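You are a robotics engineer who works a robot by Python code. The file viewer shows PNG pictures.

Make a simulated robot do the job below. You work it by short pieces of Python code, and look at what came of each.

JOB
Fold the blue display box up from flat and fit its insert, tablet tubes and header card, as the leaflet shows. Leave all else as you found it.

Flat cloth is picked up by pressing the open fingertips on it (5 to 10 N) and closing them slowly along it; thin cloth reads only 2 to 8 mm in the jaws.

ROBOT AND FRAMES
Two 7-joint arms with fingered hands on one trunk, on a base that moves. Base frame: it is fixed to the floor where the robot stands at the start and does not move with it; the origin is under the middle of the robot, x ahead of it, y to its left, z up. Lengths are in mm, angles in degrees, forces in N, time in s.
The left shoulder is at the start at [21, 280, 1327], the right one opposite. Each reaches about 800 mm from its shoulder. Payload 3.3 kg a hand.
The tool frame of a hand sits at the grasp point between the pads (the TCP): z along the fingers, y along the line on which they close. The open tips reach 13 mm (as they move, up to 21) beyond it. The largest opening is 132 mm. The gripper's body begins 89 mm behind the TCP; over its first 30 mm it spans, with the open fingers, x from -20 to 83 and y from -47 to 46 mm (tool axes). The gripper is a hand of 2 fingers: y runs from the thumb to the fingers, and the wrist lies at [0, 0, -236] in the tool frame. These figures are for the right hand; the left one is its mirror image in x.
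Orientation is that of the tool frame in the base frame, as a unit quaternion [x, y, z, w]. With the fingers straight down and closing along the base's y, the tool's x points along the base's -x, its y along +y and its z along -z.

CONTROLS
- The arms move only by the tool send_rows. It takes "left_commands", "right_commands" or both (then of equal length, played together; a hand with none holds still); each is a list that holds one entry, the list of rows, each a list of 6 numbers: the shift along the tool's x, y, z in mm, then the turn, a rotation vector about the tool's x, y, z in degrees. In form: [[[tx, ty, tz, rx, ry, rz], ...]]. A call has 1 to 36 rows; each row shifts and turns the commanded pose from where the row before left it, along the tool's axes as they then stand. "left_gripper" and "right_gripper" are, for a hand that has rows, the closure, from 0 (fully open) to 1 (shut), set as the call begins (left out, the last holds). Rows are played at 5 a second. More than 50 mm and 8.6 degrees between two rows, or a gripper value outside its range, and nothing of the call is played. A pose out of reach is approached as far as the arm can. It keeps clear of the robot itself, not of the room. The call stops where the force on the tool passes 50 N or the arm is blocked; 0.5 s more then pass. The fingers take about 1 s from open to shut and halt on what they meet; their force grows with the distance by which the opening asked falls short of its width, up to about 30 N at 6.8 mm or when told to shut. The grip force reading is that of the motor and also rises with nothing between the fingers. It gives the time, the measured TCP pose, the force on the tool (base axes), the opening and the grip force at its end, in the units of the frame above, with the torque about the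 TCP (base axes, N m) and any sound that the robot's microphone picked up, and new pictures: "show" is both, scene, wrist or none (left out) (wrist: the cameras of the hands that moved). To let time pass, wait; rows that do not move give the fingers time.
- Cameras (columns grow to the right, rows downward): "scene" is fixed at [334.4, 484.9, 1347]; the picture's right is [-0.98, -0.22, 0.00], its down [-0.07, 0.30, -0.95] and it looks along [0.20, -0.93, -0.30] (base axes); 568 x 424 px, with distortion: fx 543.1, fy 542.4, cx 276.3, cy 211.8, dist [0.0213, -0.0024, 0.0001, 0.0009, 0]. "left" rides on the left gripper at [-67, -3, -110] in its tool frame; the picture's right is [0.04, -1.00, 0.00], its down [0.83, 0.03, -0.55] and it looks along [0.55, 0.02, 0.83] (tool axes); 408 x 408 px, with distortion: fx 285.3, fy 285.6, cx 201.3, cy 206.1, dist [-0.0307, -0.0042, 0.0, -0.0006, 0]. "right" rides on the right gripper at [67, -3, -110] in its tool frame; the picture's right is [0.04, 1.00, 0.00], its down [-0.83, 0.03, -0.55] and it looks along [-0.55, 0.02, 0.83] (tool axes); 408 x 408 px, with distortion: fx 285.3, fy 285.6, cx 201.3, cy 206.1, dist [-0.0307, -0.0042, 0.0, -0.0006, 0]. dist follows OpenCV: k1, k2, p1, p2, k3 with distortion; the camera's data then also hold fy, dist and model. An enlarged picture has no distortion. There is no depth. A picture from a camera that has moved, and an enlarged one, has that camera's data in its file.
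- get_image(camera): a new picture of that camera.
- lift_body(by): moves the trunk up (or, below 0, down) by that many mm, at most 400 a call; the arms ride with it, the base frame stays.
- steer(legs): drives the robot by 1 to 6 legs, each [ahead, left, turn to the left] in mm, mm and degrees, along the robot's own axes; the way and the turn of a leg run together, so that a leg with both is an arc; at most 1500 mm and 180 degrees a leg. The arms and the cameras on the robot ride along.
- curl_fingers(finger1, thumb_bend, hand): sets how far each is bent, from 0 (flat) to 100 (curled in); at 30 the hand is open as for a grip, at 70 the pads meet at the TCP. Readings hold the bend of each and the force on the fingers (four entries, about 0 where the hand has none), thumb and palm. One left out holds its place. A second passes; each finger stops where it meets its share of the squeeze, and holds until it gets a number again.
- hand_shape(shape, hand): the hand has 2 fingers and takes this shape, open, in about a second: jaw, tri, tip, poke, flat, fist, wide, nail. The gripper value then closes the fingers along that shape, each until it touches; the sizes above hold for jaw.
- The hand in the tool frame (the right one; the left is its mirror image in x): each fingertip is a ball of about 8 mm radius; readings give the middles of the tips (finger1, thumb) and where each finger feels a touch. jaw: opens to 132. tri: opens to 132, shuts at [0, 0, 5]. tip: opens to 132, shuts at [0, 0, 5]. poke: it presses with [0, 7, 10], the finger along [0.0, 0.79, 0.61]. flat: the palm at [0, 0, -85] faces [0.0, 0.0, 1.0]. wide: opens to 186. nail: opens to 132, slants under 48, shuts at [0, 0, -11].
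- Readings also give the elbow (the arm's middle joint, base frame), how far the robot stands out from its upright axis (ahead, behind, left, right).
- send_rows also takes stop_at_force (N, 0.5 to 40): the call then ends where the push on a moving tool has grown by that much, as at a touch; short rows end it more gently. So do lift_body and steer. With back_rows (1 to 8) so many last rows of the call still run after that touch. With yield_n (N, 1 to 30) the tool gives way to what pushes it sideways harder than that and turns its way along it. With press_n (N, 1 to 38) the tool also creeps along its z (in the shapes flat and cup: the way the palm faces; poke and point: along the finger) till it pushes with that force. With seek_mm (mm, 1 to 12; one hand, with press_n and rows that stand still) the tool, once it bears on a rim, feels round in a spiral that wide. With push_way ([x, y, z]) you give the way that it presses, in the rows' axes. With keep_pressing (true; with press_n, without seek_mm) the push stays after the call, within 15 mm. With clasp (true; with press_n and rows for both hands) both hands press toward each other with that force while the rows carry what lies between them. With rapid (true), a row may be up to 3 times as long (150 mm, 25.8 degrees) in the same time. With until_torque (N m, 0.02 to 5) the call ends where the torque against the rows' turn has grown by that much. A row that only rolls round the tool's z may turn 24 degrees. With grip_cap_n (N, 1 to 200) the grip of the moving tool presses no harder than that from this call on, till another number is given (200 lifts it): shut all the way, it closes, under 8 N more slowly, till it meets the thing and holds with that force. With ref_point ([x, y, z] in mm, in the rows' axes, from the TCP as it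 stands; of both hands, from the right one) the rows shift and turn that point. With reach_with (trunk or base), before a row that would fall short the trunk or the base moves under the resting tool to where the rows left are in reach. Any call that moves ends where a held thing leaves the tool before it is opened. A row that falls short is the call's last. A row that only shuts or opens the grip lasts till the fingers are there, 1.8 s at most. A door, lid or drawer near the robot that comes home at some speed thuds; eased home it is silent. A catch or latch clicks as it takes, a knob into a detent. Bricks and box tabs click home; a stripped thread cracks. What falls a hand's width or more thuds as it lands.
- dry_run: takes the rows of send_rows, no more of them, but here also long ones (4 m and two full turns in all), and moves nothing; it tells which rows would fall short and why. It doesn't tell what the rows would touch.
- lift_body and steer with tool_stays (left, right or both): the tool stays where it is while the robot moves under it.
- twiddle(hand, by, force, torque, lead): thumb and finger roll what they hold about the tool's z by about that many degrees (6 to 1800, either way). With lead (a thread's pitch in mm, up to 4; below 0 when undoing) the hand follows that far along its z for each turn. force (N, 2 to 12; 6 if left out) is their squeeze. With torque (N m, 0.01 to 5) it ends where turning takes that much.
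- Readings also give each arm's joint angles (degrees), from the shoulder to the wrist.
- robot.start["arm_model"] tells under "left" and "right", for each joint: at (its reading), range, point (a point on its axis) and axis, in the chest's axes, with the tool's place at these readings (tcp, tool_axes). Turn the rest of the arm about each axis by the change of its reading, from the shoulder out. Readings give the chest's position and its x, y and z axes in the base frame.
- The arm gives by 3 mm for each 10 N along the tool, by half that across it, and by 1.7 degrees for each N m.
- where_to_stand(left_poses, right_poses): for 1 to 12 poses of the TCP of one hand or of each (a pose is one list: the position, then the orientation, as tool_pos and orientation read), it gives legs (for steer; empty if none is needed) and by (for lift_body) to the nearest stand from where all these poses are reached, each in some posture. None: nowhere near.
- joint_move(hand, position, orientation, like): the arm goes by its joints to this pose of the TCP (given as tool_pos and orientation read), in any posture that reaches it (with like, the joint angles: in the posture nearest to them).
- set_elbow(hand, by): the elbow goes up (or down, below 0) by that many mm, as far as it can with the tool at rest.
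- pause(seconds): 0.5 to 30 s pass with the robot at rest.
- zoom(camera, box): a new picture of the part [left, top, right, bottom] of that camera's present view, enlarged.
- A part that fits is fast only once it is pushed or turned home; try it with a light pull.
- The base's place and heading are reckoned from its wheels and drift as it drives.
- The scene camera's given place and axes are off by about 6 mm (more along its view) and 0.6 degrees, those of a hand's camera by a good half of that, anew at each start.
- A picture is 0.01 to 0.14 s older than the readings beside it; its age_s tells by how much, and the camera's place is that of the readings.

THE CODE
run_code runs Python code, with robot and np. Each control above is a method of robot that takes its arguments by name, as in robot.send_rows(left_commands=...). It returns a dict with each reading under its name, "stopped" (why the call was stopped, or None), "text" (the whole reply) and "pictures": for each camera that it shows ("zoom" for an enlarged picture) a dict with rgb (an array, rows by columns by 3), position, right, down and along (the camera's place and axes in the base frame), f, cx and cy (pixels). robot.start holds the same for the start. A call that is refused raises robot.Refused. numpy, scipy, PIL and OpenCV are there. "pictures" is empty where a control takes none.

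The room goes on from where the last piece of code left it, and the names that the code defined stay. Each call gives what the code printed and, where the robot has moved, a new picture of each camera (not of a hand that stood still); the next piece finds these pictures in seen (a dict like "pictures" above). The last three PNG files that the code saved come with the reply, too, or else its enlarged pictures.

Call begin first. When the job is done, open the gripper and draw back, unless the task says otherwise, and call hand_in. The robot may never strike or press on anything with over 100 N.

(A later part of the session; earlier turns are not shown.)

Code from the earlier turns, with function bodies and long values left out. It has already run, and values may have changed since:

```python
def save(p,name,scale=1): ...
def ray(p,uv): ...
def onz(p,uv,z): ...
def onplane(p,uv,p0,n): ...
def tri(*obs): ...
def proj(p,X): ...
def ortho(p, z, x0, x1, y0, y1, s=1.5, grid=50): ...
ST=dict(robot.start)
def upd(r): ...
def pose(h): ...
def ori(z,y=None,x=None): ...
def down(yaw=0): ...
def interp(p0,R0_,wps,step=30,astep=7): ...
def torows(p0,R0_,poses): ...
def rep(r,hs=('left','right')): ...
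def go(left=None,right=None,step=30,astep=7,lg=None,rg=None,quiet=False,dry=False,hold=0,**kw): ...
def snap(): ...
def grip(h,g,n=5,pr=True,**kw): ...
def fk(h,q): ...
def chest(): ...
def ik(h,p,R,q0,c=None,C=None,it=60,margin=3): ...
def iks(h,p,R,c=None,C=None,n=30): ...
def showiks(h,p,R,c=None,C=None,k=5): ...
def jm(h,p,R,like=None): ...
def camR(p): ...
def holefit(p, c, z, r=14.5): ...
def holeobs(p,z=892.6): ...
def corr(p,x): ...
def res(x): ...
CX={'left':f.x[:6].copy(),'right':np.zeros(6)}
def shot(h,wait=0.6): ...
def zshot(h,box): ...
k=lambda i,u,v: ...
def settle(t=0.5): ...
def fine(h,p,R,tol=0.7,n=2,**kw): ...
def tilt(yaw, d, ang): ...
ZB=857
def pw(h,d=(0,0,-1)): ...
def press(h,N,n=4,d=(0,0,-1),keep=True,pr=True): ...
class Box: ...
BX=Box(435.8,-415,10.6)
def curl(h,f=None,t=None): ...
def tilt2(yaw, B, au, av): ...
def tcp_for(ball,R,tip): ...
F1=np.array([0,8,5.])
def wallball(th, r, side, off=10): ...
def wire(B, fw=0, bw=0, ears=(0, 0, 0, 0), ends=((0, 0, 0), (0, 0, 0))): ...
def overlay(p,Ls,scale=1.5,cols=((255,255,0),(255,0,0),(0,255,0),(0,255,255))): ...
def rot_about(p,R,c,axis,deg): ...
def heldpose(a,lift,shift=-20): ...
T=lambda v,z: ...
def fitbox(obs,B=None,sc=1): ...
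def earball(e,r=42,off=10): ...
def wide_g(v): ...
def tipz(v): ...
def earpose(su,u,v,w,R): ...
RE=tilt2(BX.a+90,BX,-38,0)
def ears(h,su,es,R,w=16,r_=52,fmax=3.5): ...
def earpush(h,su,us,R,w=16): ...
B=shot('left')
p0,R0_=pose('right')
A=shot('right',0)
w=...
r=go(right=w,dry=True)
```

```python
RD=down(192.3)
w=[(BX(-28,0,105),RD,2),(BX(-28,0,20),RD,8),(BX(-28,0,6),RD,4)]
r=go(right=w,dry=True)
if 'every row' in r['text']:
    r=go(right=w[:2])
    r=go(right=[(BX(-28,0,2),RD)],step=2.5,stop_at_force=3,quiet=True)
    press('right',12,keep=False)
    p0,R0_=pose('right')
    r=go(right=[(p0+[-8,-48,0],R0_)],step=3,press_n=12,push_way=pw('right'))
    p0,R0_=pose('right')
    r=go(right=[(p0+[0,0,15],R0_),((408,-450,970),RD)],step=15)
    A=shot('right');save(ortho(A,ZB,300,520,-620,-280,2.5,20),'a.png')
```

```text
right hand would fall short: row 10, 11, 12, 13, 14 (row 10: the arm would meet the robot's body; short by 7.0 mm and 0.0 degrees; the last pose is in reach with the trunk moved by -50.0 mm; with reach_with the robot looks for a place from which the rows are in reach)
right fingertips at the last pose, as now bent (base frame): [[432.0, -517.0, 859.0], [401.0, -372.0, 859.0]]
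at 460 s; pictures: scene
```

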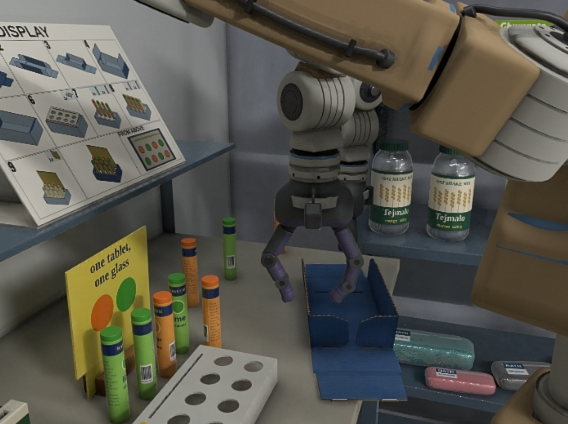

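```python
r=go(right=[((430,-470,975),down(185))],quiet=True)
r=upd(robot.steer(legs=[[0,0,7]]));rep(r);print(r['robot x, y, heading'])
w=[(BX(-10,0,105),RD,2),(BX(-10,0,20),RD,8),(BX(-10,0,6),RD,4)]
r=go(right=w,dry=True)
if 'every row' in r['text']:
    r=go(right=w[:2])
    r=go(right=[(BX(-10,0,2),RD)],step=2.5,stop_at_force=3,quiet=True)
    press('right',12,keep=False)
    p0,R0_=pose('right')
    r=go(right=[(p0+[-8,-48,0],R0_)],step=3,press_n=12,push_way=pw('right'))
    p0,R0_=pose('right')
    r=go(right=[(p0+[0,0,15],R0_),((408,-450,970),RD)],step=15)
    A=shot('right');save(ortho(A,ZB,300,520,-620,-280,2.5,20),'a.png')
```

```text
t=462.3 stop=None
 left p=[ 417.1  -86.1 1040.3] z=[-0.0, 0.0, -1.0] y=[-0.95, -0.31, 0.0] F=[0.0, 0.7, -0.1] w=44.0 gf=0.1 J=[118, 37, -112, 140, -70, 10, 53] elb=[476, 94, 1411]
 right p=[ 461.9 -424.6  974.6] z=[0.0, 0.0, -1.0] y=[0.21, -0.98, -0.0] F=[0.6, 0.0, -1.0] w=131.5 gf=0.1 J=[96, -14, -113, 47, -75, 20, -155] elb=[263, -488, 1317]
[72.0, -192.8, -25.2]
every row is in reach
right fingertips at the last pose, as now bent (base frame): [[429.0, -499.0, 860.0], [397.0, -353.0, 859.0]]
t=465.1 stop=None
 right p=[ 413.8 -426.2  880.9] z=[0.0, -0.0, -1.0] y=[0.22, -0.98, 0.0] F=[-0.9, 0.0, -0.6] w=131.5 gf=0.1 J=[88, -6, -118, 66, -63, 9, -143] elb=[251, -525, 1272]
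  !! right joints allow a turn about the tool's z of: [330.0, -50.0]
t=467.2 stop=stopped in row 8 (right hand): the force on the tool changed by as much as was asked; the commanded pose now lies on the row's line, as far along as the tool got
 right p=[ 414.3 -426.2  865. ] z=[0.0, -0.0, -1.0] y=[0.22, -0.98, 0.0] F=[0.7, -0.6, 1.5] w=131.5 gf=0.1 J=[86, -7, -120, 64, -62, 8, -144] elb=[253, -523, 1260]
  !! right joints allow a turn about the tool's z of: [330.0, -50.0] | stopped in row 8 (right hand): the force on the tool changed by as much as was asked; the commanded pose now lies on the row's line, as far along as the tool got
t=468.3 stop=None
 right p=[ 412.9 -426.1  863.4] z=[0.0, 0.0, -1.0] y=[0.22, -0.98, 0.0] F=[-1.1, -1.0, 12.3] w=130.5 gf=0.0 J=[86, -7, -120, 63, -61, 9, -144] elb=[254, -521, 1260]
  !! right joints allow a turn about the tool's z of: [340.0, -50.0]
t=472.1 stop=None
 right p=[ 405.6 -471.1  864.2] z=[0.01, 0.0, -1.0] y=[0.21, -0.98, -0.0] F=[-0.2, 4.4, 11.1] w=129.7 gf=0.2 J=[87, 0, -121, 68, -60, 8, -147] elb=[242, -558, 1265]
  !! right joints allow a turn about the tool's z of: [340.0, -40.0]
t=474.2 stop=None
 right p=[ 409.2 -453.6  965.8] z=[-0.0, -0.0, -1.0] y=[0.21, -0.98, 0.0] F=[0.2, -0.5, -0.7] w=132.0 gf=0.1 J=[100, 1, -113, 78, -69, 14, -140] elb=[241, -561, 1332]
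  !! right joints allow a turn about the tool's z of: [320.0, -50.0]
at 475 s; pictures: scene, right, left, a.png
```

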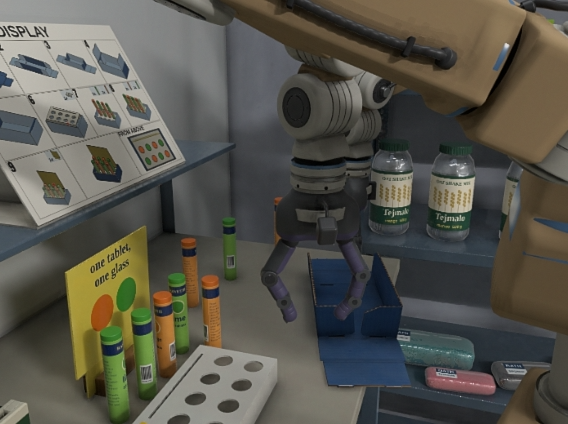

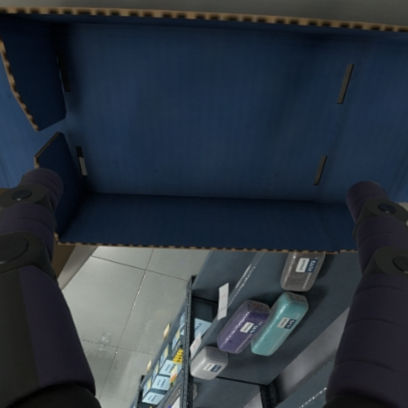

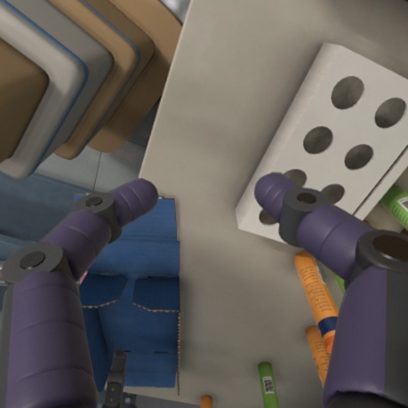

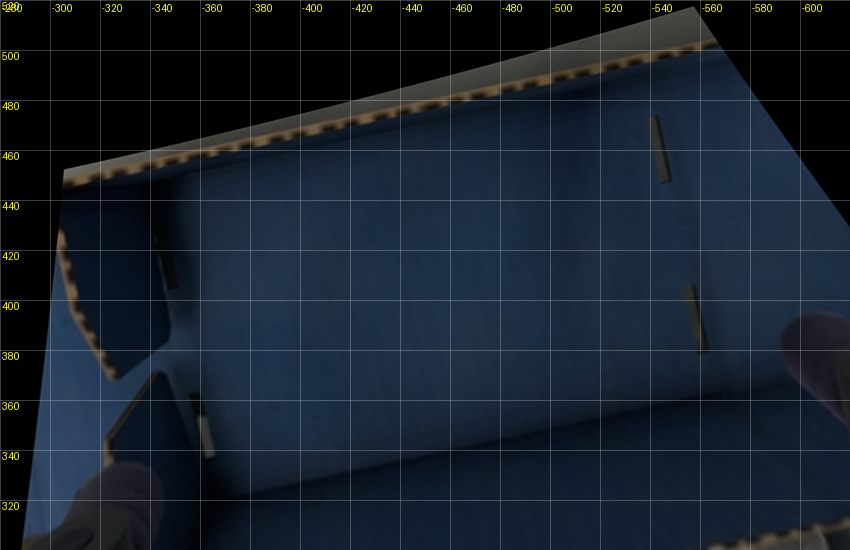

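```python
BX.set(405.4,-452.4,12.2)
PC=np.array([405.4,-452.4,868.5])
r=go(right=[(PC+[0,0,20],RD),(PC,RD)],step=10,quiet=True)
print(fine('right',PC,RD))
r=go(right=[(PC,down(140)),(PC,down(100))],astep=3,stop_at_force=4)
A=shot('right');save(ortho(A,ZB,240,580,-620,-280,2,20),'a.png')
```

```text
[ 405.2 -452.4  869.1]
t=486.5 stop=None
 right p=[ 405.  -452.3  868.7] z=[-0.0, -0.0, -1.0] y=[-0.99, -0.17, 0.0] F=[0.2, 0.2, 0.5] w=131.6 gf=0.2 J=[79, 0, -103, 63, -74, -4, -62] elb=[239, -553, 1233]
  !! right joints allow a turn about the tool's z of: [240.0, -140.0]
at 487 s; pictures: scene, right, a.png
```

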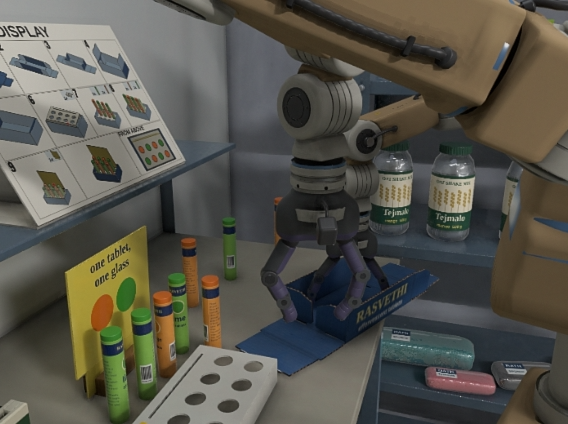

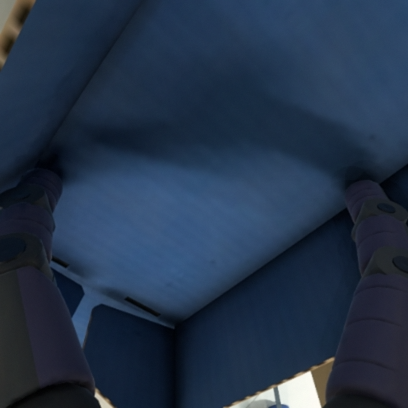

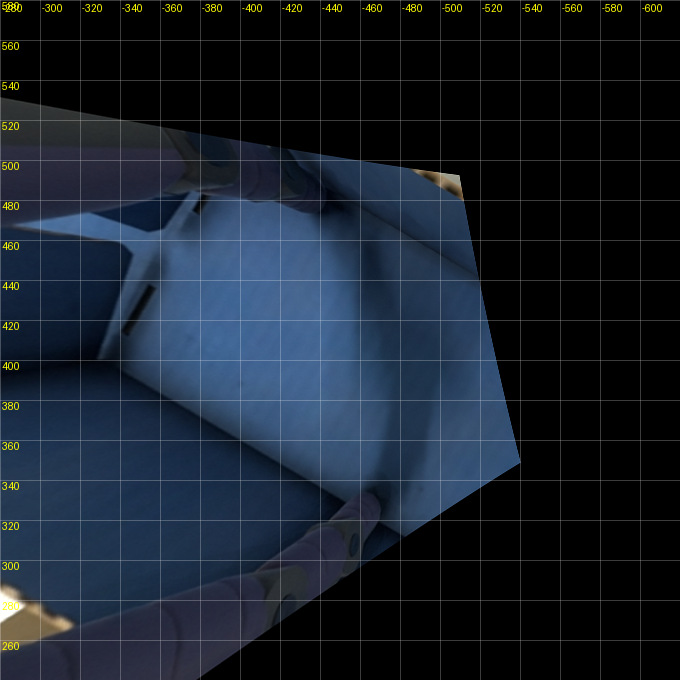

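```python
r=go(right=[(PC,down(55))],astep=3,stop_at_force=4)
a=shot('scene')['rgb'];A=shot('right',0)
r=go(right=[(PC,down(20))],astep=3,stop_at_force=4)
B=shot('right')
save(np.hstack([a[:408,160:568],A['rgb'],B['rgb']]),'a.png')
```

```text
t=490.5 stop=None
 right p=[ 405.9 -451.7  868.3] z=[-0.0, -0.0, -1.0] y=[-0.82, 0.57, -0.0] F=[-0.4, -0.2, 1.2] w=131.6 gf=0.1 J=[78, 0, -101, 62, -74, -6, -18] elb=[239, -552, 1231]
  !! right joints allow a turn about the tool's z of: [200.0, -180.0]
t=493.8 stop=None
 right p=[ 405.5 -452.6  868.3] z=[-0.0, 0.0, -1.0] y=[-0.34, 0.94, 0.0] F=[0.9, 1.6, -0.1] w=131.6 gf=0.1 J=[78, 1, -100, 62, -75, -7, 16] elb=[240, -553, 1228]
  !! right joints allow a turn about the tool's z of: [160.0, -220.0]
at 494 s; pictures: scene, right, a.png
```

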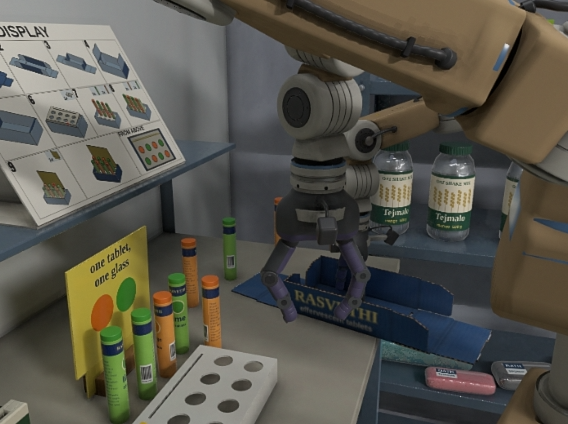

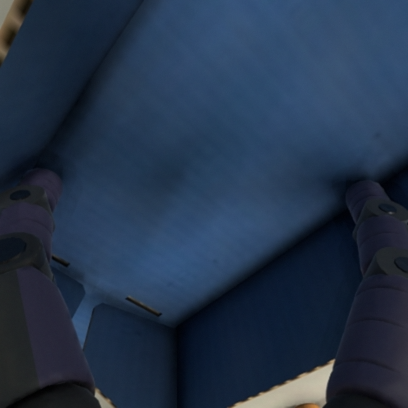

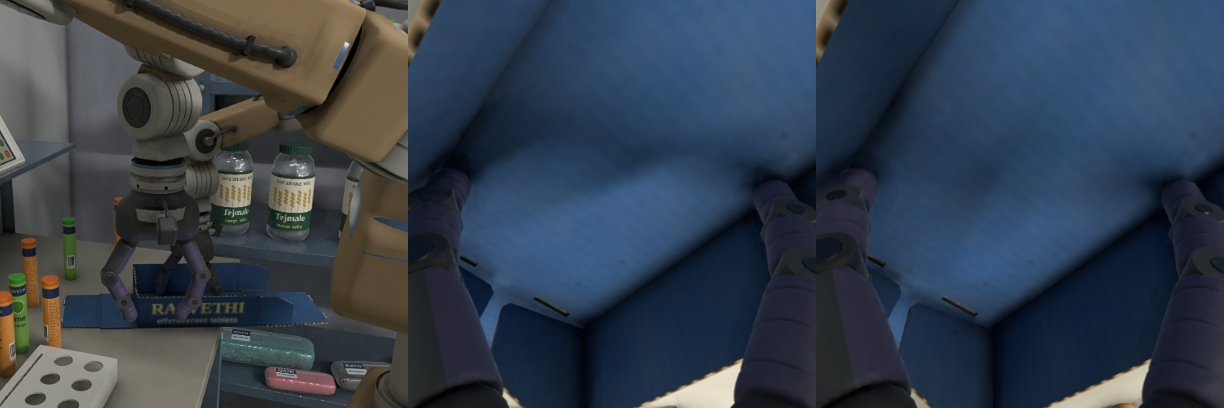

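```python
r=go(right=[(PC,down(-38))],astep=3,stop_at_force=4)
r=go(right=[(PC,down(-20)),(PC+[0,0,20],down(5)),(PC+[8,-55,100],down(12))],astep=5,step=15)
BX.set(405,-452,12)
r=go(left=[(BX(170,0,135),down(102))],lg=0)
A=shot('left');save(overlay(A,[wire(BX,fw=88,bw=88,ears=(0,97,0,90))],2.2),'a.png')
```

```text
t=498.8 stop=None
 right p=[ 403.8 -452.4  869.3] z=[0.0, 0.01, -1.0] y=[0.62, 0.79, 0.01] F=[-0.3, 1.0, 0.5] w=131.5 gf=0.0 J=[77, 2, -98, 63, -76, -8, 74] elb=[235, -557, 1226]
  !! right joints allow a turn about the tool's z of: [100.0, -270.0]
t=502.5 stop=None
 right p=[ 412.9 -508.3  968.6] z=[0.0, -0.01, -1.0] y=[-0.2, 0.98, -0.01] F=[0.4, -0.2, 0.3] w=131.5 gf=0.0 J=[99, 8, -112, 74, -72, 13, 31] elb=[228, -589, 1330]
  !! right joints allow a turn about the tool's z of: [150.0, -220.0]
t=505.0 stop=None
 left p=[ 368.7 -284.8  990.4] z=[-0.0, -0.0, -1.0] y=[-0.98, -0.21, 0.0] F=[-0.3, -1.1, -0.5] w=185.8 gf=0.1 J=[107, -4, -109, 103, -67, 11, 53] elb=[444, -108, 1366]
  !! left joints allow a turn about the tool's z of: [190.0, -120.0]
at 506 s; pictures: scene, right, left, a.png
```

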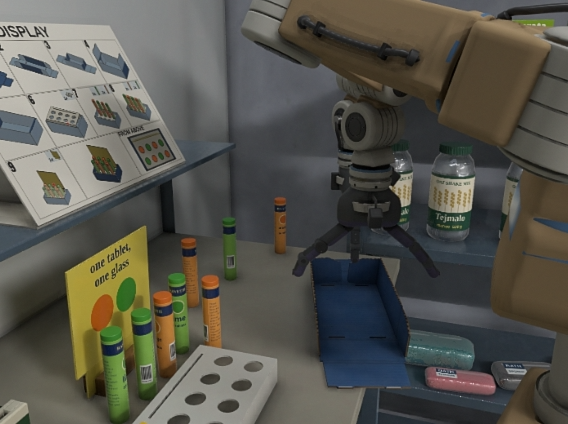

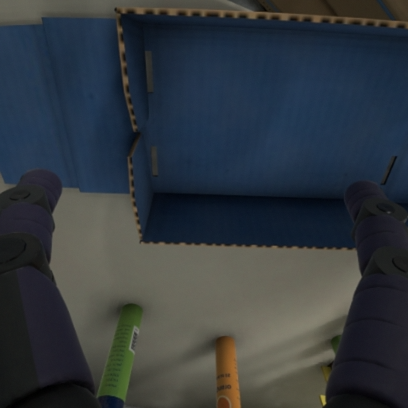

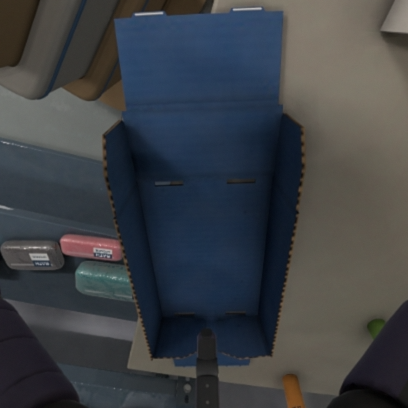

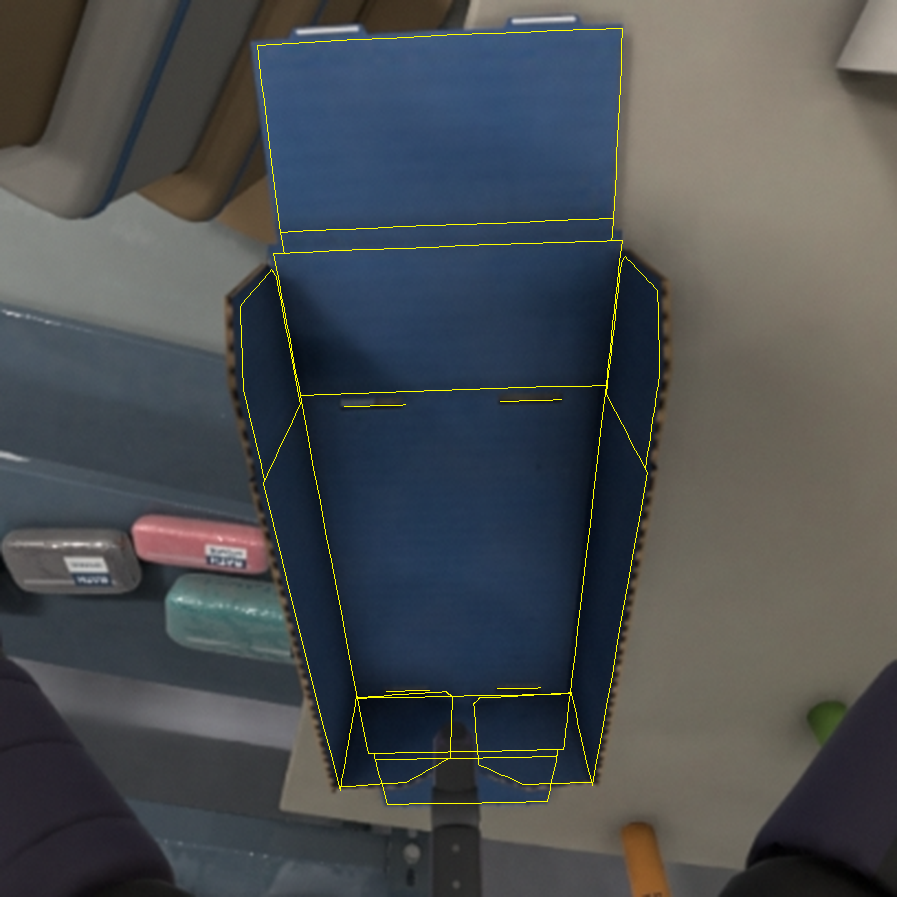

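```python
BX.set(404.7,-451,12.2)
RH=down(BX.a+90)
r=go(right=[(BX(-35,0,105),RH)],rg=0.72,astep=8)
r=go(right=[(BX(-35,0,25),RH)],step=10,stop_at_force=4,quiet=True)
r=go(right=[(BX(-35,0,3),RH)],step=2.5,stop_at_force=3,quiet=True)
r=press('right',18)
RE=tilt2(BX.a+90,BX,-38,0)
w=[earpose(1,178,92,75,RE),earpose(1,159,92,16,RE)]
r=go(left=w+[earpose(1,*earball(e,52),16,RE) for e in (0,30,60,90,110,128)],dry=True)
r=go(left=w[:1],step=15,lg=0.08)
r=go(left=w[1:],step=8,stop_at_force=4)
if not r['stopped']: ears('left',1,(0,10,20,30,40,50,58),RE)
```

```text
t=509.0 stop=None
 right p=[ 411.7 -484.2  960.4] z=[0.0, 0.0, -1.0] y=[-0.98, -0.22, -0.0] F=[-0.3, 0.2, -0.2] w=37.0 gf=0.0 J=[106, 1, -127, 80, -56, 21, -48] elb=[236, -563, 1357]
  !! right joints allow a turn about the tool's z of: [230.0, -130.0]
t=514.5 stop=stopped in row 8 (right hand): the force on the tool changed by as much as was asked; the commanded pose now lies on the row's line, as far along as the tool got
 right p=[ 412.1 -485.   867.9] z=[-0.0, -0.0, -1.0] y=[-0.98, -0.21, 0.0] F=[0.0, -0.1, -0.3] w=37.1 gf=0.1 J=[88, -2, -127, 64, -55, 12, -56] elb=[246, -550, 1280]
  !! right joints allow a turn about the tool's z of: [260.0, -130.0] | stopped in row 8 (right hand): the force on the tool changed by as much as was asked; the commanded pose now lies on the row's line, as far along as the tool got
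t=515.8 stop=None
 right p=[ 413.8 -484.7  863.2] z=[0.01, -0.0, -1.0] y=[-0.98, -0.21, -0.01] F=[-1.4, -0.8, 12.8] w=29.3 gf=0.0 J=[87, -2, -128, 64, -54, 12, -56] elb=[246, -551, 1279]
  !! right joints allow a turn about the tool's z of: [260.0, -130.0]
every row is in reach
left fingertips at the last pose, as now bent (base frame): [[286.0, -384.0, 886.0], [485.0, -339.0, 888.0]]
t=518.5 stop=None
 left p=[ 367.1 -280.2  925.5] z=[0.13, -0.6, -0.79] y=[-0.98, -0.21, -0.0] F=[-0.2, 0.8, 0.1] w=170.1 gf=0.0 J=[78, 26, -121, 127, -23, -50, 16] elb=[493, 33, 1239]
  !! left joints allow a turn about the tool's z of: [200.0, -170.0]
t=521.4 stop=None
 left p=[ 372.3 -300.9  868. ] z=[0.13, -0.6, -0.79] y=[-0.98, -0.21, -0.0] F=[-0.2, 0.3, 0.1] w=170.1 gf=0.0 J=[70, 22, -124, 113, -10, -46, 3] elb=[480, 22, 1201]
  !! left joints allow a turn about the tool's z of: [190.0, -260.0]
t=522.7 stop=stopped in row 5 (left hand): the held thing left the tool; the commanded pose is now the measured one
 left p=[ 371.9 -296.2  875.1] z=[0.13, -0.6, -0.79] y=[-0.98, -0.21, 0.0] F=[-0.8, 0.3, 0.0] w=130.9 gf=0.1 J=[71, 22, -123, 115, -13, -47, 6] elb=[479, 24, 1206]
  !! left joints allow a turn about the tool's z of: [190.0, -250.0] | stopped in row 5 (left hand): the held thing left the tool; the commanded pose is now the measured one
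0 77.0 [79.6, -77.2] 0.5 0.0 [-1.7, 0.58, 0.22] stopped in row 5 (left hand): the held thing left the tool; the commanded pose is now the measured one
at 523 s; pictures: scene, right, left
```

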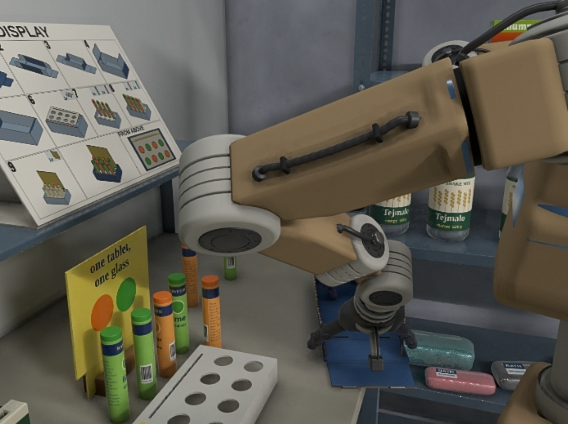

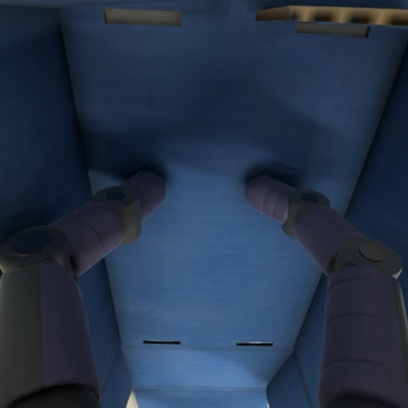

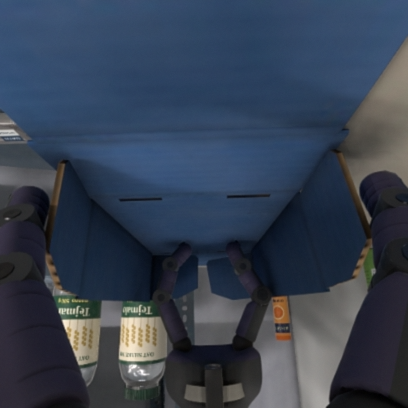

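```python
def ears(h,su,es,R,w=16,r_=52,fmax=3.5):
    for e in es:
        u,v=earball(e,r_)
        for k in range(3):
            r=go(**{h:[earpose(su,u,v,w,R)],h[0]+'g':wide_g(v)},step=4,hold=3,quiet=True)
            if not(r['stopped'] and 'held thing' in r['stopped']):break
        ff=r[h+'_finger forces'];print(e,round(v,1),[t[1] for t in r[h+'_fingertips']],ff[0],ff[4],r.get(h+'_mean force'),r['stopped'])
        if r['stopped'] or max(ff)>fmax:return False
    return True
ok=ears('left',1,(10,20,30,40,50,58),RE)
print(ST['right_force'],ST['right_tool_pos'])
```

```text
10 67.8 [56.4, -53.7] 1.2 1.0 [-0.15, -0.23, 0.37] None
20 58.6 [52.9, -48.2] 0.5 0.7 [-0.06, 0.49, -0.92] None
30 49.7 [32.8, -29.6] 0.7 1.0 [-0.14, 0.28, -0.15] None
40 41.2 [38.4, -37.6] 0.8 0.8 [-0.32, 1.12, 0.04] None
50 33.6 [31.3, -33.6] 0.7 0.9 [0.5, 1.56, 0.38] None
58 28.2 [14.1, -19.2] 2.0 0.9 [0.93, 2.37, 1.04] None
[0.2, -2.1, 16.0] [412.5, -484.6, 866.8]
at 532 s; pictures: scene, right, left
```

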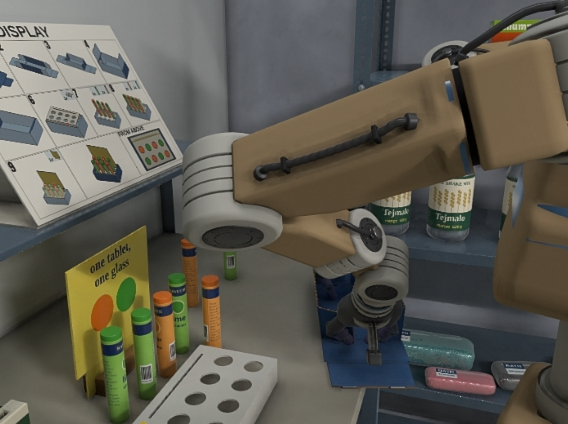

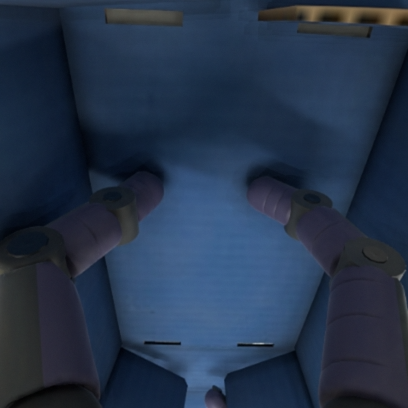

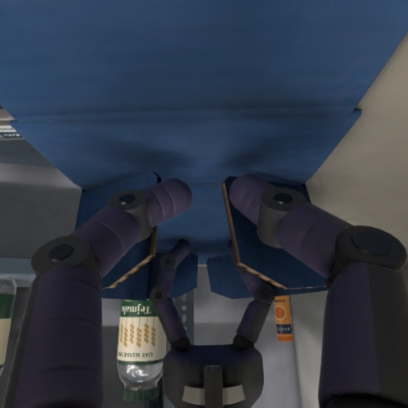

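```python
r=go(left=[earpose(1,146,30,16,RE)],lg=wide_g(30),step=4,hold=4);print(r['left_fingertips'])
earpush('left',1,(130,115,100,85),RE)
A=shot('left',2)
earpush('left',1,(105,135),RE)
r=go(left=[(BX(165,0,110),tilt2(BX.a+90,BX,-15,0))],step=15,quiet=True)
B=shot('left')
save(np.hstack([overlay(A,[wire(BX,fw=87,bw=87,ears=(125,90,125,90))],1.7),overlay(B,[wire(BX,fw=87,bw=87,ears=(90,90,90,90))],1.7)]),'a.png')
```

```text
t=533.2 stop=None
 left p=[ 374.6 -306.7  877.2] z=[0.13, -0.6, -0.79] y=[-0.98, -0.2, -0.01] F=[-0.1, 0.9, 0.1] w=35.3 gf=3.0 J=[71, 22, -122, 114, -14, -46, 6] elb=[480, 18, 1207]
  !! left joints allow a turn about the tool's z of: [190.0, -260.0]
[[-0.2, 15.8, 2.4], [-0.5, -25.2, 3.1]]
130 [30.6, -31.1] 0.4 1.1 [0.79, 1.19, 0.61] None [133.7  -0.6  17.7]
115 [30.6, -31.1] 0.0 1.6 [-1.29, 1.63, 0.12] None [118.4  -0.6  21.3]
100 [30.6, -29.7] 0.0 1.4 [-0.63, 1.71, 0.01] None [102.8  -0.5  19.8]
85 [30.6, -29.7] 0.0 4.6 [-3.04, 3.31, 0.8] None [89.4 -1.2 20.6]
105 [30.6, -29.9] 0.0 0.2 [0.11, 0.07, 0.07] None [107.3   1.8  18.9]
135 [30.6, -31.5] 0.2 0.0 [0.34, 0.02, 0.35] None [139.2  -0.3  20.1]
at 550 s; pictures: scene, left, a.png
```

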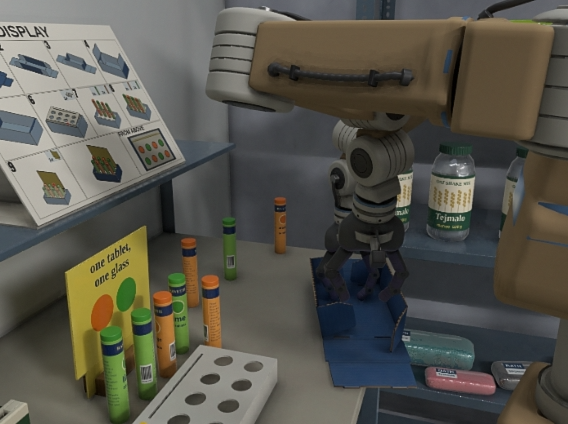

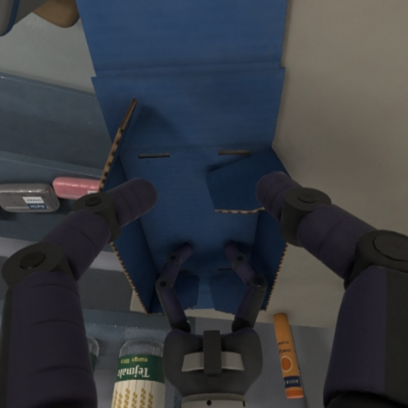

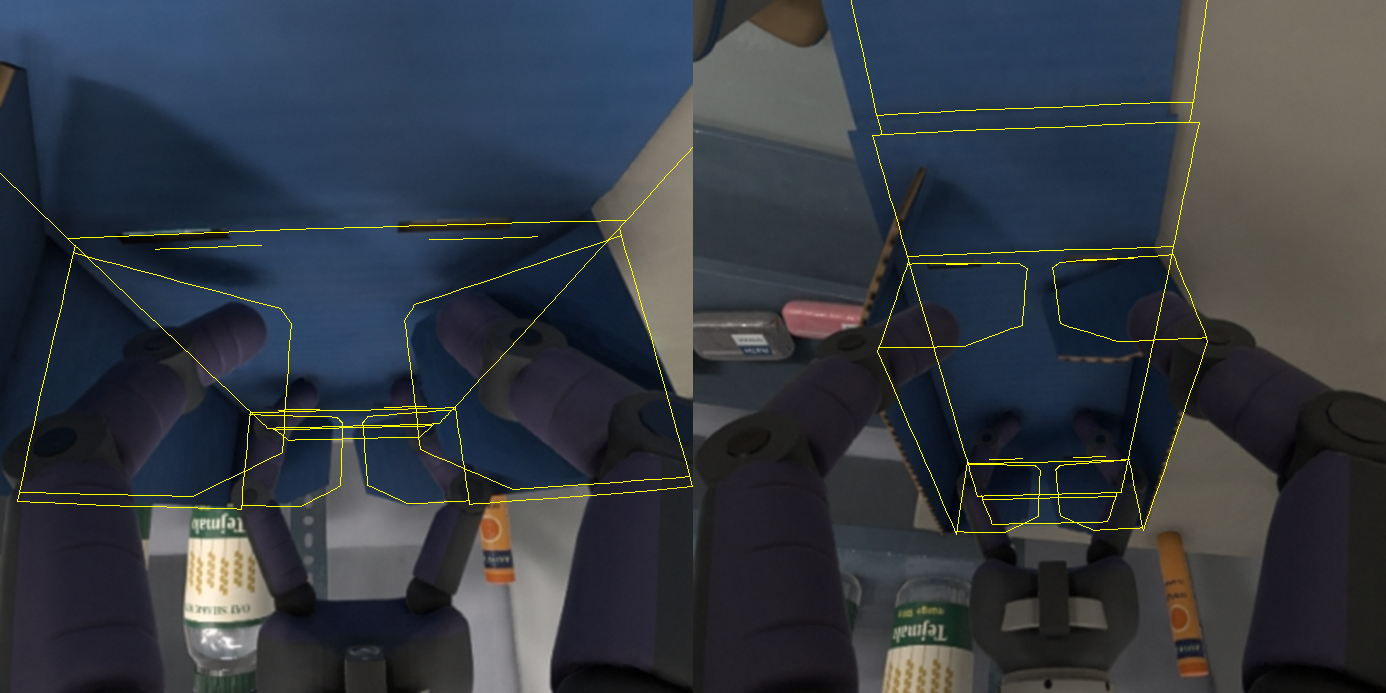

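```python
fitbox([(B,(172,-67),(848-693,131)),(B,(172,67),(1178-693,115)),(B,(101.5,-21),(981-693,266)),(B,(-104.5,-72,61),(952-693,533)),(A,(101.5,-21),(229,235)),(A,(101.5,21),(397,228))],sc=1.7)
RV=tilt2(BX.a+90,BX,-15,0)
TT=np.array([0,-30.5,5]);TF=np.array([0,30.5,5])
T=lambda u,v,z:(tcp_for(BX(u,v,z),RV,TT),RV)
w=[T(66,26,95),T(66,26,42),T(94,23,42),T(120,24,42)]
r=go(left=w,dry=True)
```

```text
fit [ 398.6 -449.9   13.5] res [-0.2 -0.8  0.1 -4.1  1.3 -3.2 -1.5  0.8 -0.7  4.4  0.7  4. ]
every row is in reach
left fingertips at the last pose, as now bent (base frame): [[335.0, -342.0, 901.0], [395.0, -328.0, 901.0]]
at 550 s; pictures: scene
```

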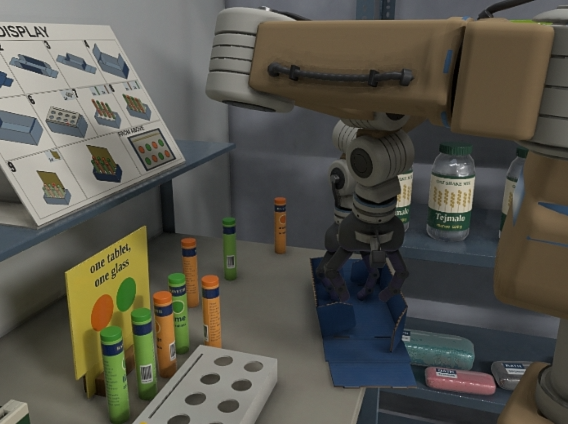

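```python
dz=np.array([0,-1.9,2.9,0,0,0]);CX['left']=CX['left']+dz;CX['right']=np.array([-1.5,-1.2,0.8,0,-0.45,0])
A=corr(A,dz);B=corr(B,dz);ZB=853.3;ZT=850.3
fitbox([(B,(172,-67),(848-693,131)),(B,(172,67),(1178-693,115)),(B,(101.5,-21),(981-693,266)),(B,(-104.5,-72,61),(952-693,533)),(A,(101.5,-21),(229,235)),(A,(101.5,21),(397,228))],sc=1.7)
w=[T(64,26,100),T(64,26,44),T(94,23,44),T(120,24,44)]
r=go(left=w[:1],step=15)
r=go(left=w[1:2],step=8,stop_at_force=3)
r=go(left=w[2:],step=4,stop_at_force=5);print(r['left_finger forces'])
r=go(left=[T(90,24,44),T(75,24,44),T(75,24,95),(BX(150,0,125),down(BX.a+90))],step=10,quiet=True)
B=shot('left')
save(overlay(B,[wire(BX,fw=87,bw=87,ears=(27,90,85,90))],2),'a.png')
```

```text
fit [ 398.9 -451.9   13.4] res [ 0.4  0.5 -0.3 -2.5  1.4 -2.4 -1.5  0.9 -0.7  2.2  0.4  1.8]
t=552.9 stop=None
 left p=[ 378.8 -390.9  959.4] z=[0.06, -0.25, -0.97] y=[-0.97, -0.23, 0.0] F=[-0.1, -0.1, -0.2] w=44.2 gf=0.2 J=[94, -9, -106, 86, -63, -6, 44] elb=[433, -134, 1311]
  !! left joints allow a turn about the tool's z of: [110.0, -140.0]
t=555.6 stop=None
 left p=[ 380.2 -389.6  902.1] z=[0.06, -0.25, -0.97] y=[-0.97, -0.23, 0.0] F=[0.3, -0.2, 0.5] w=44.2 gf=0.1 J=[86, -10, -111, 81, -57, -10, 39] elb=[427, -136, 1272]
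  !! left joints allow a turn about the tool's z of: [80.0, -150.0]
t=559.0 stop=None
 left p=[ 363.7 -335.3  902.5] z=[0.06, -0.25, -0.97] y=[-0.97, -0.23, 0.0] F=[0.0, 0.1, 1.0] w=44.2 gf=0.1 J=[86, -2, -111, 99, -60, -18, 47] elb=[453, -107, 1270]
  !! left joints allow a turn about the tool's z of: [160.0, -130.0]
[0.4, 0.0, 0.1, 0.0, 0.4, 0.0]
at 564 s; pictures: scene, left, a.png
```

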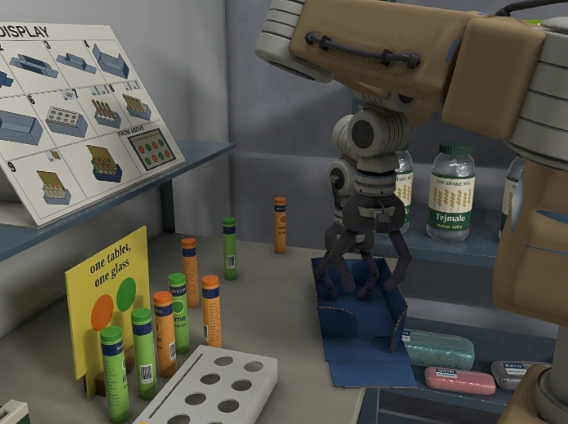

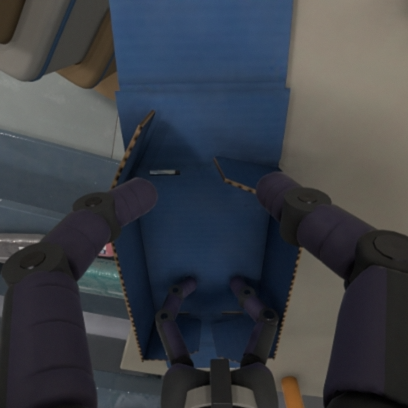

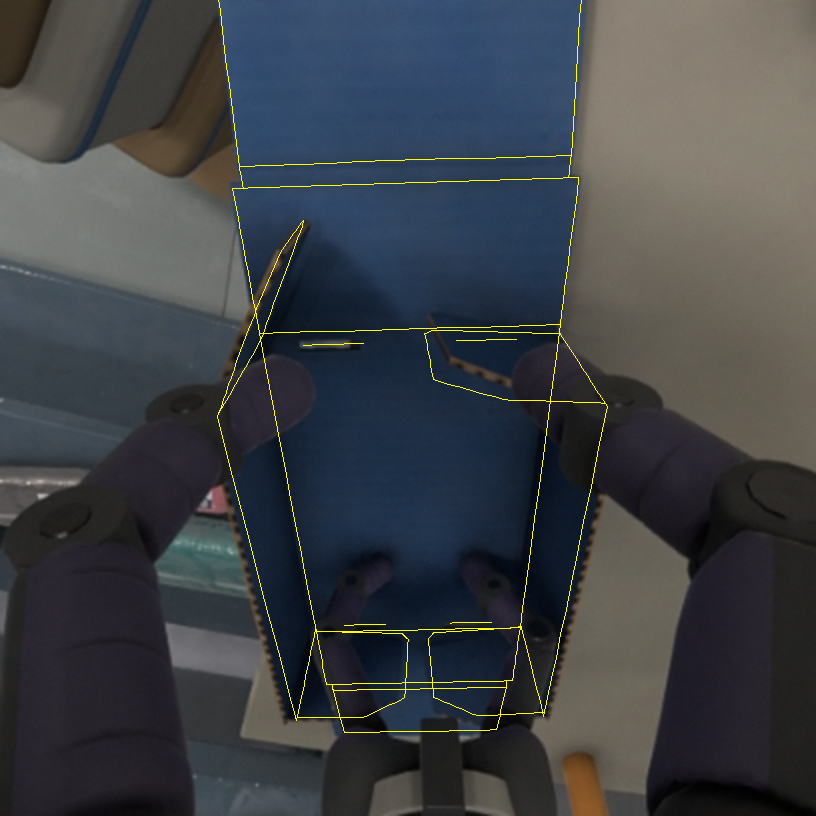

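```python
RE=tilt2(BX.a+90,BX,-38,0)
T=lambda u,v,z:(tcp_for(BX(u,v,z),RE,TF),RE)
w=[T(170,-64,95),T(155,-64,19)]
w2=[]
for e in (35,50,65,80,95):
    u,v=earball(e,45);w2.append(T(u,-v,19))
w3=[T(103,-28,19),T(93,-30.5,19)]
r=go(left=w+w2+w3,dry=True,step=15)
r=go(left=w[:1],step=15,quiet=True)
r=go(left=w[1:],step=8,stop_at_force=3,quiet=True)
assert not r['stopped']
for q in w2+w3:
    r=go(left=[q],step=4,hold=2,quiet=True);ff=r['left_finger forces'];print(ff[0],ff[4],r['left_mean force'],BX.inv(pose('left')[0]))
    if max(ff)>3.5:break
A=shot('left',1.5)
r=go(left=[T(135,-30.5,19),(BX(150,0,125),down(BX.a+90))],step=10,quiet=True)
B=shot('left')
save(np.hstack([overlay(A,[wire(BX,fw=85,bw=85,ears=(122,90,122,90))],1.7),overlay(B,[wire(BX,fw=85,bw=85,ears=(90,90,90,90))],1.7)]),'a.png')
```

```text
every row is in reach
left fingertips at the last pose, as now bent (base frame): [[346.0, -367.0, 873.0], [406.0, -353.0, 873.0]]
0.1 0.0 [-0.23, -0.07, 0.11] [148.7 -19.   23. ]
0.5 0.0 [-0.77, -0.12, 0.07] [144.8  -6.8  21. ]
0.8 0.1 [-0.65, 0.55, 0.24] [136.1   0.8  24.6]
0.9 0.1 [-0.81, 0.57, -0.13] [124.9   5.7  23.1]
0.8 0.5 [-0.31, 1.58, 0.02] [113.3   8.9  22.8]
0.8 0.6 [0.29, 1.33, 0.05] [107.6   2.5  22.5]
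0.9 0.7 [-0.84, 1.44, 0.1] [94.  -0.7 24.8]
at 586 s; pictures: scene, a.png
```

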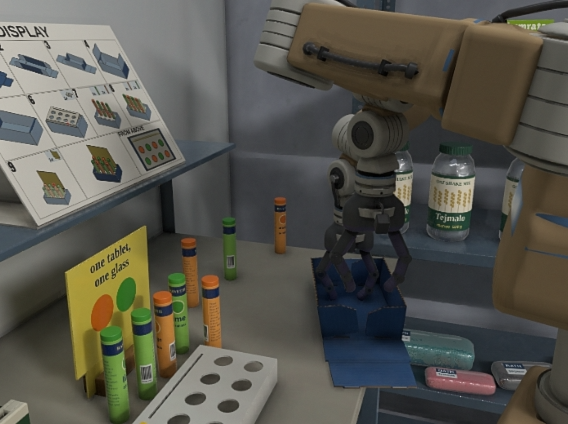

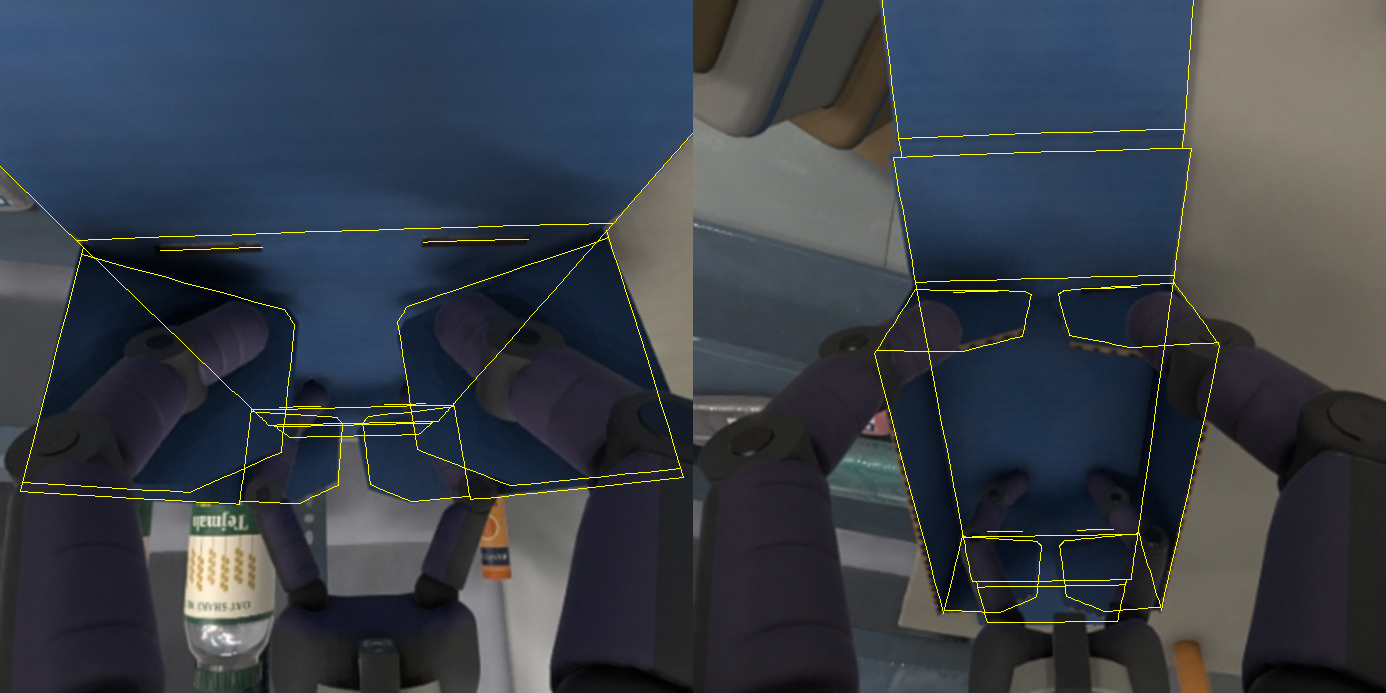

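```python
r=upd(robot.hand_shape(shape='jaw',hand='left'))
curl('left',70,15);settle(2);print(ST['left_fingertips'])
def endball(th,r=110,off=10):
    a=np.radians(th);return 108+r*np.cos(a)+off*np.sin(a),-1.5+r*np.sin(a)-off*np.cos(a)
def flapball(ps,r=42,off=10):
    a=np.radians(ps);return 104-r*np.sin(a)+off*np.cos(a),62+r*np.cos(a)+off*np.sin(a)
RK=tilt2(BX.a,BX,-20,0)
T=lambda u,z,v=-10:(tcp_for(BX(u,v,z),RK,F1),RK)
w=[T(240,110),T(256,40),T(256,-16),T(226,-16)]
w2=[T(*endball(th)) for th in (5,20,35,50,65,80,90)]
w3=[T(*flapball(ps)) for ps in (15,30,50,70,90,100)]
r=go(left=w+w2+w3,dry=True)
```

```text
left curl 70 15 [[-0.4, 14.5, 7.7], [0.3, -90.5, -2.6]] [64.0, 20.0] [0.1, 0.0, 0.1, 0.0, 0.1, 0.0]
[[0.5, 7.8, 5.8], [-0.1, -95.5, -5.8]]
every row is in reach
left fingertips at the last pose, as now bent (base frame): [[375.0, -394.0, 917.0], [397.0, -484.0, 963.0]]
at 590 s; pictures: scene, left
```

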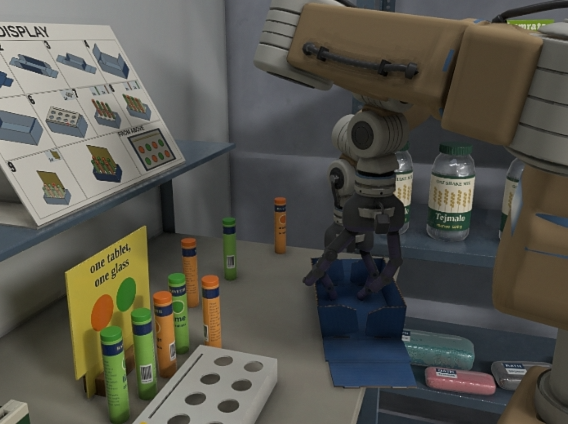

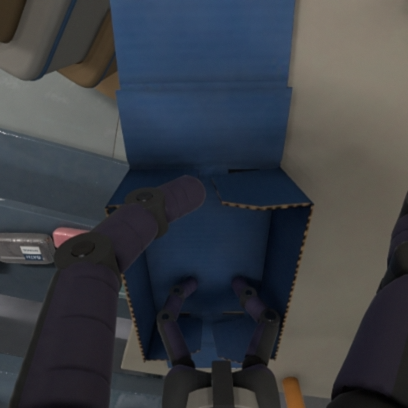

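```python
r=go(left=w[:2],step=20)
r=go(left=w[2:],step=8,stop_at_force=4)
assert not r['stopped']
def steps(h,ws,fmax=8,step=5):
    for q in ws:
        r=go(**{h:[q]},step=step,hold=2,quiet=True,stop_at_force=fmax);ff=r[h+'_finger forces'];F=np.array(r.get(h+'_mean force',r[h+'_force']))
        print('f',ff[0],ff[4],'Fuvw',np.array([F@BX.u,F@BX.v,F[2]]),'tcp',BX.inv(pose(h)[0]),[l for l in r['text'].split('\n') if 'sound' in l.lower() or 'click' in l.lower()])
        if r['stopped']:return False
    return True
steps('left',w2[:4])
save(zshot('scene',[270,240,440,420]),'b.png',1.3)
```

```text
t=594.4 stop=None
 left p=[ 333.4 -208.2  902.9] z=[0.07, -0.33, -0.94] y=[-0.22, 0.92, -0.34] F=[0.5, 0.6, 0.6] w=88.1 gf=0.1 J=[89, 11, -123, 134, -55, -40, -30] elb=[486, -37, 1277]
  !! left joints allow a turn about the tool's z of: [140.0, -200.0]
t=598.3 stop=None
 left p=[ 337.4 -241.   842.4] z=[0.08, -0.33, -0.94] y=[-0.21, 0.92, -0.34] F=[-0.7, 0.0, -0.8] w=88.1 gf=0.1 J=[78, 10, -124, 118, -46, -42, -46] elb=[474, -41, 1222]
  !! left joints allow a turn about the tool's z of: [140.0, -240.0]
f 0.8 0.0 Fuvw [ 1.2  0.4 -0.2] tcp [212.7 -11.2   5.6] []
f 1.2 0.0 Fuvw [ 0.6 -0.4 -0.6] tcp [208.5  -8.5  34.9] []
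f 1.1 0.0 Fuvw [ 0.4  0.2 -0.5] tcp [197.4 -11.7  60.8] []
f 1.1 0.0 Fuvw [ 0.5 -0.5 -1.4] tcp [180.6  -7.9  84.2] []
at 606 s; pictures: scene, left, b.png
```

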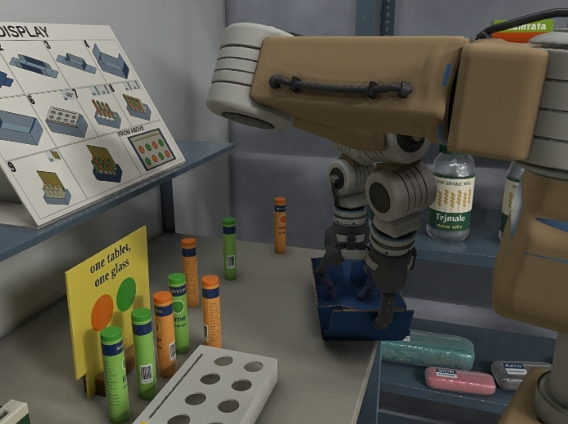

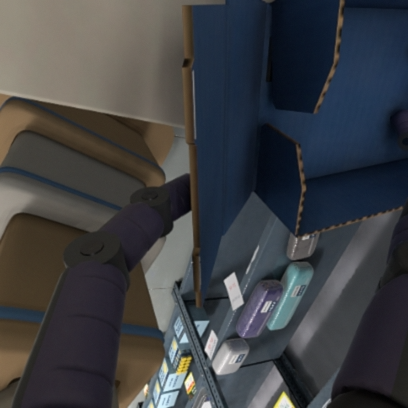

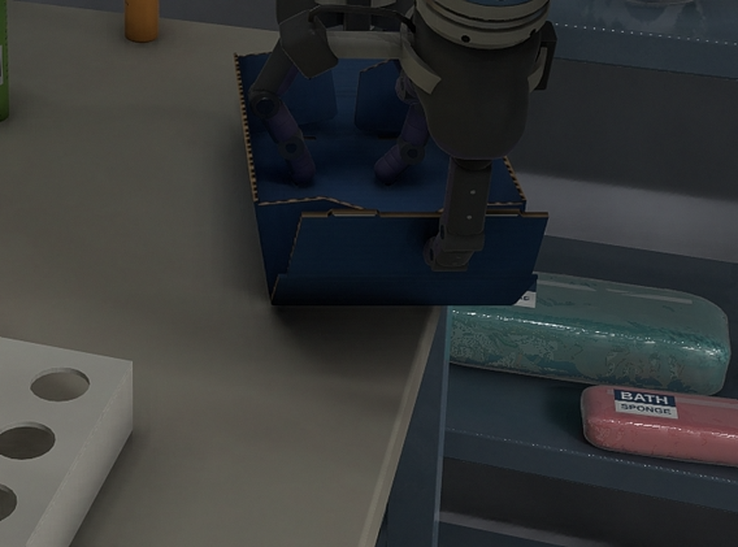

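```python
curl('left',None,50);settle(1.5);print(ST['left_fingertips'])
steps('left',w2[4:]+w3[:2])
A=shot('left',0)
save(overlay(A,[wire(BX,fw=85,bw=85,ears=(90,90,90,90),ends=((88,15,15),(0,0,0)))],1.7),'a.png')
save(zshot('scene',[270,230,440,400]),'b.png',1.3)
```

```text
left curl None 50 [[0.0, 6.8, 8.1], [0.1, -76.8, 4.1]] [69.0, 31.0] [0.8, 0.1, 0.0, 0.1, 0.0, 0.0]
[[0.0, 2.5, 6.8], [-0.6, -54.6, 6.8]]
f 1.0 0.0 Fuvw [ 0.7  0.7 -0. ] tcp [157.9 -10.5 100.8] []
f 0.9 0.0 Fuvw [ 0.7 -0.2 -0.1] tcp [130.9 -10.4 111.4] []
f 0.8 0.0 Fuvw [ 0.4 -0.2 -0.2] tcp [112.   -8.7 116.8] []
f 2.2 0.0 Fuvw [2.5 1.1 1.1] tcp [ 97.3 -10.2 112.1] []
f 2.8 0.0 Fuvw [2.7 0.3 0.9] tcp [ 84.9 -11.5 111.9] []
at 617 s; pictures: scene, left, a.png, b.png
```

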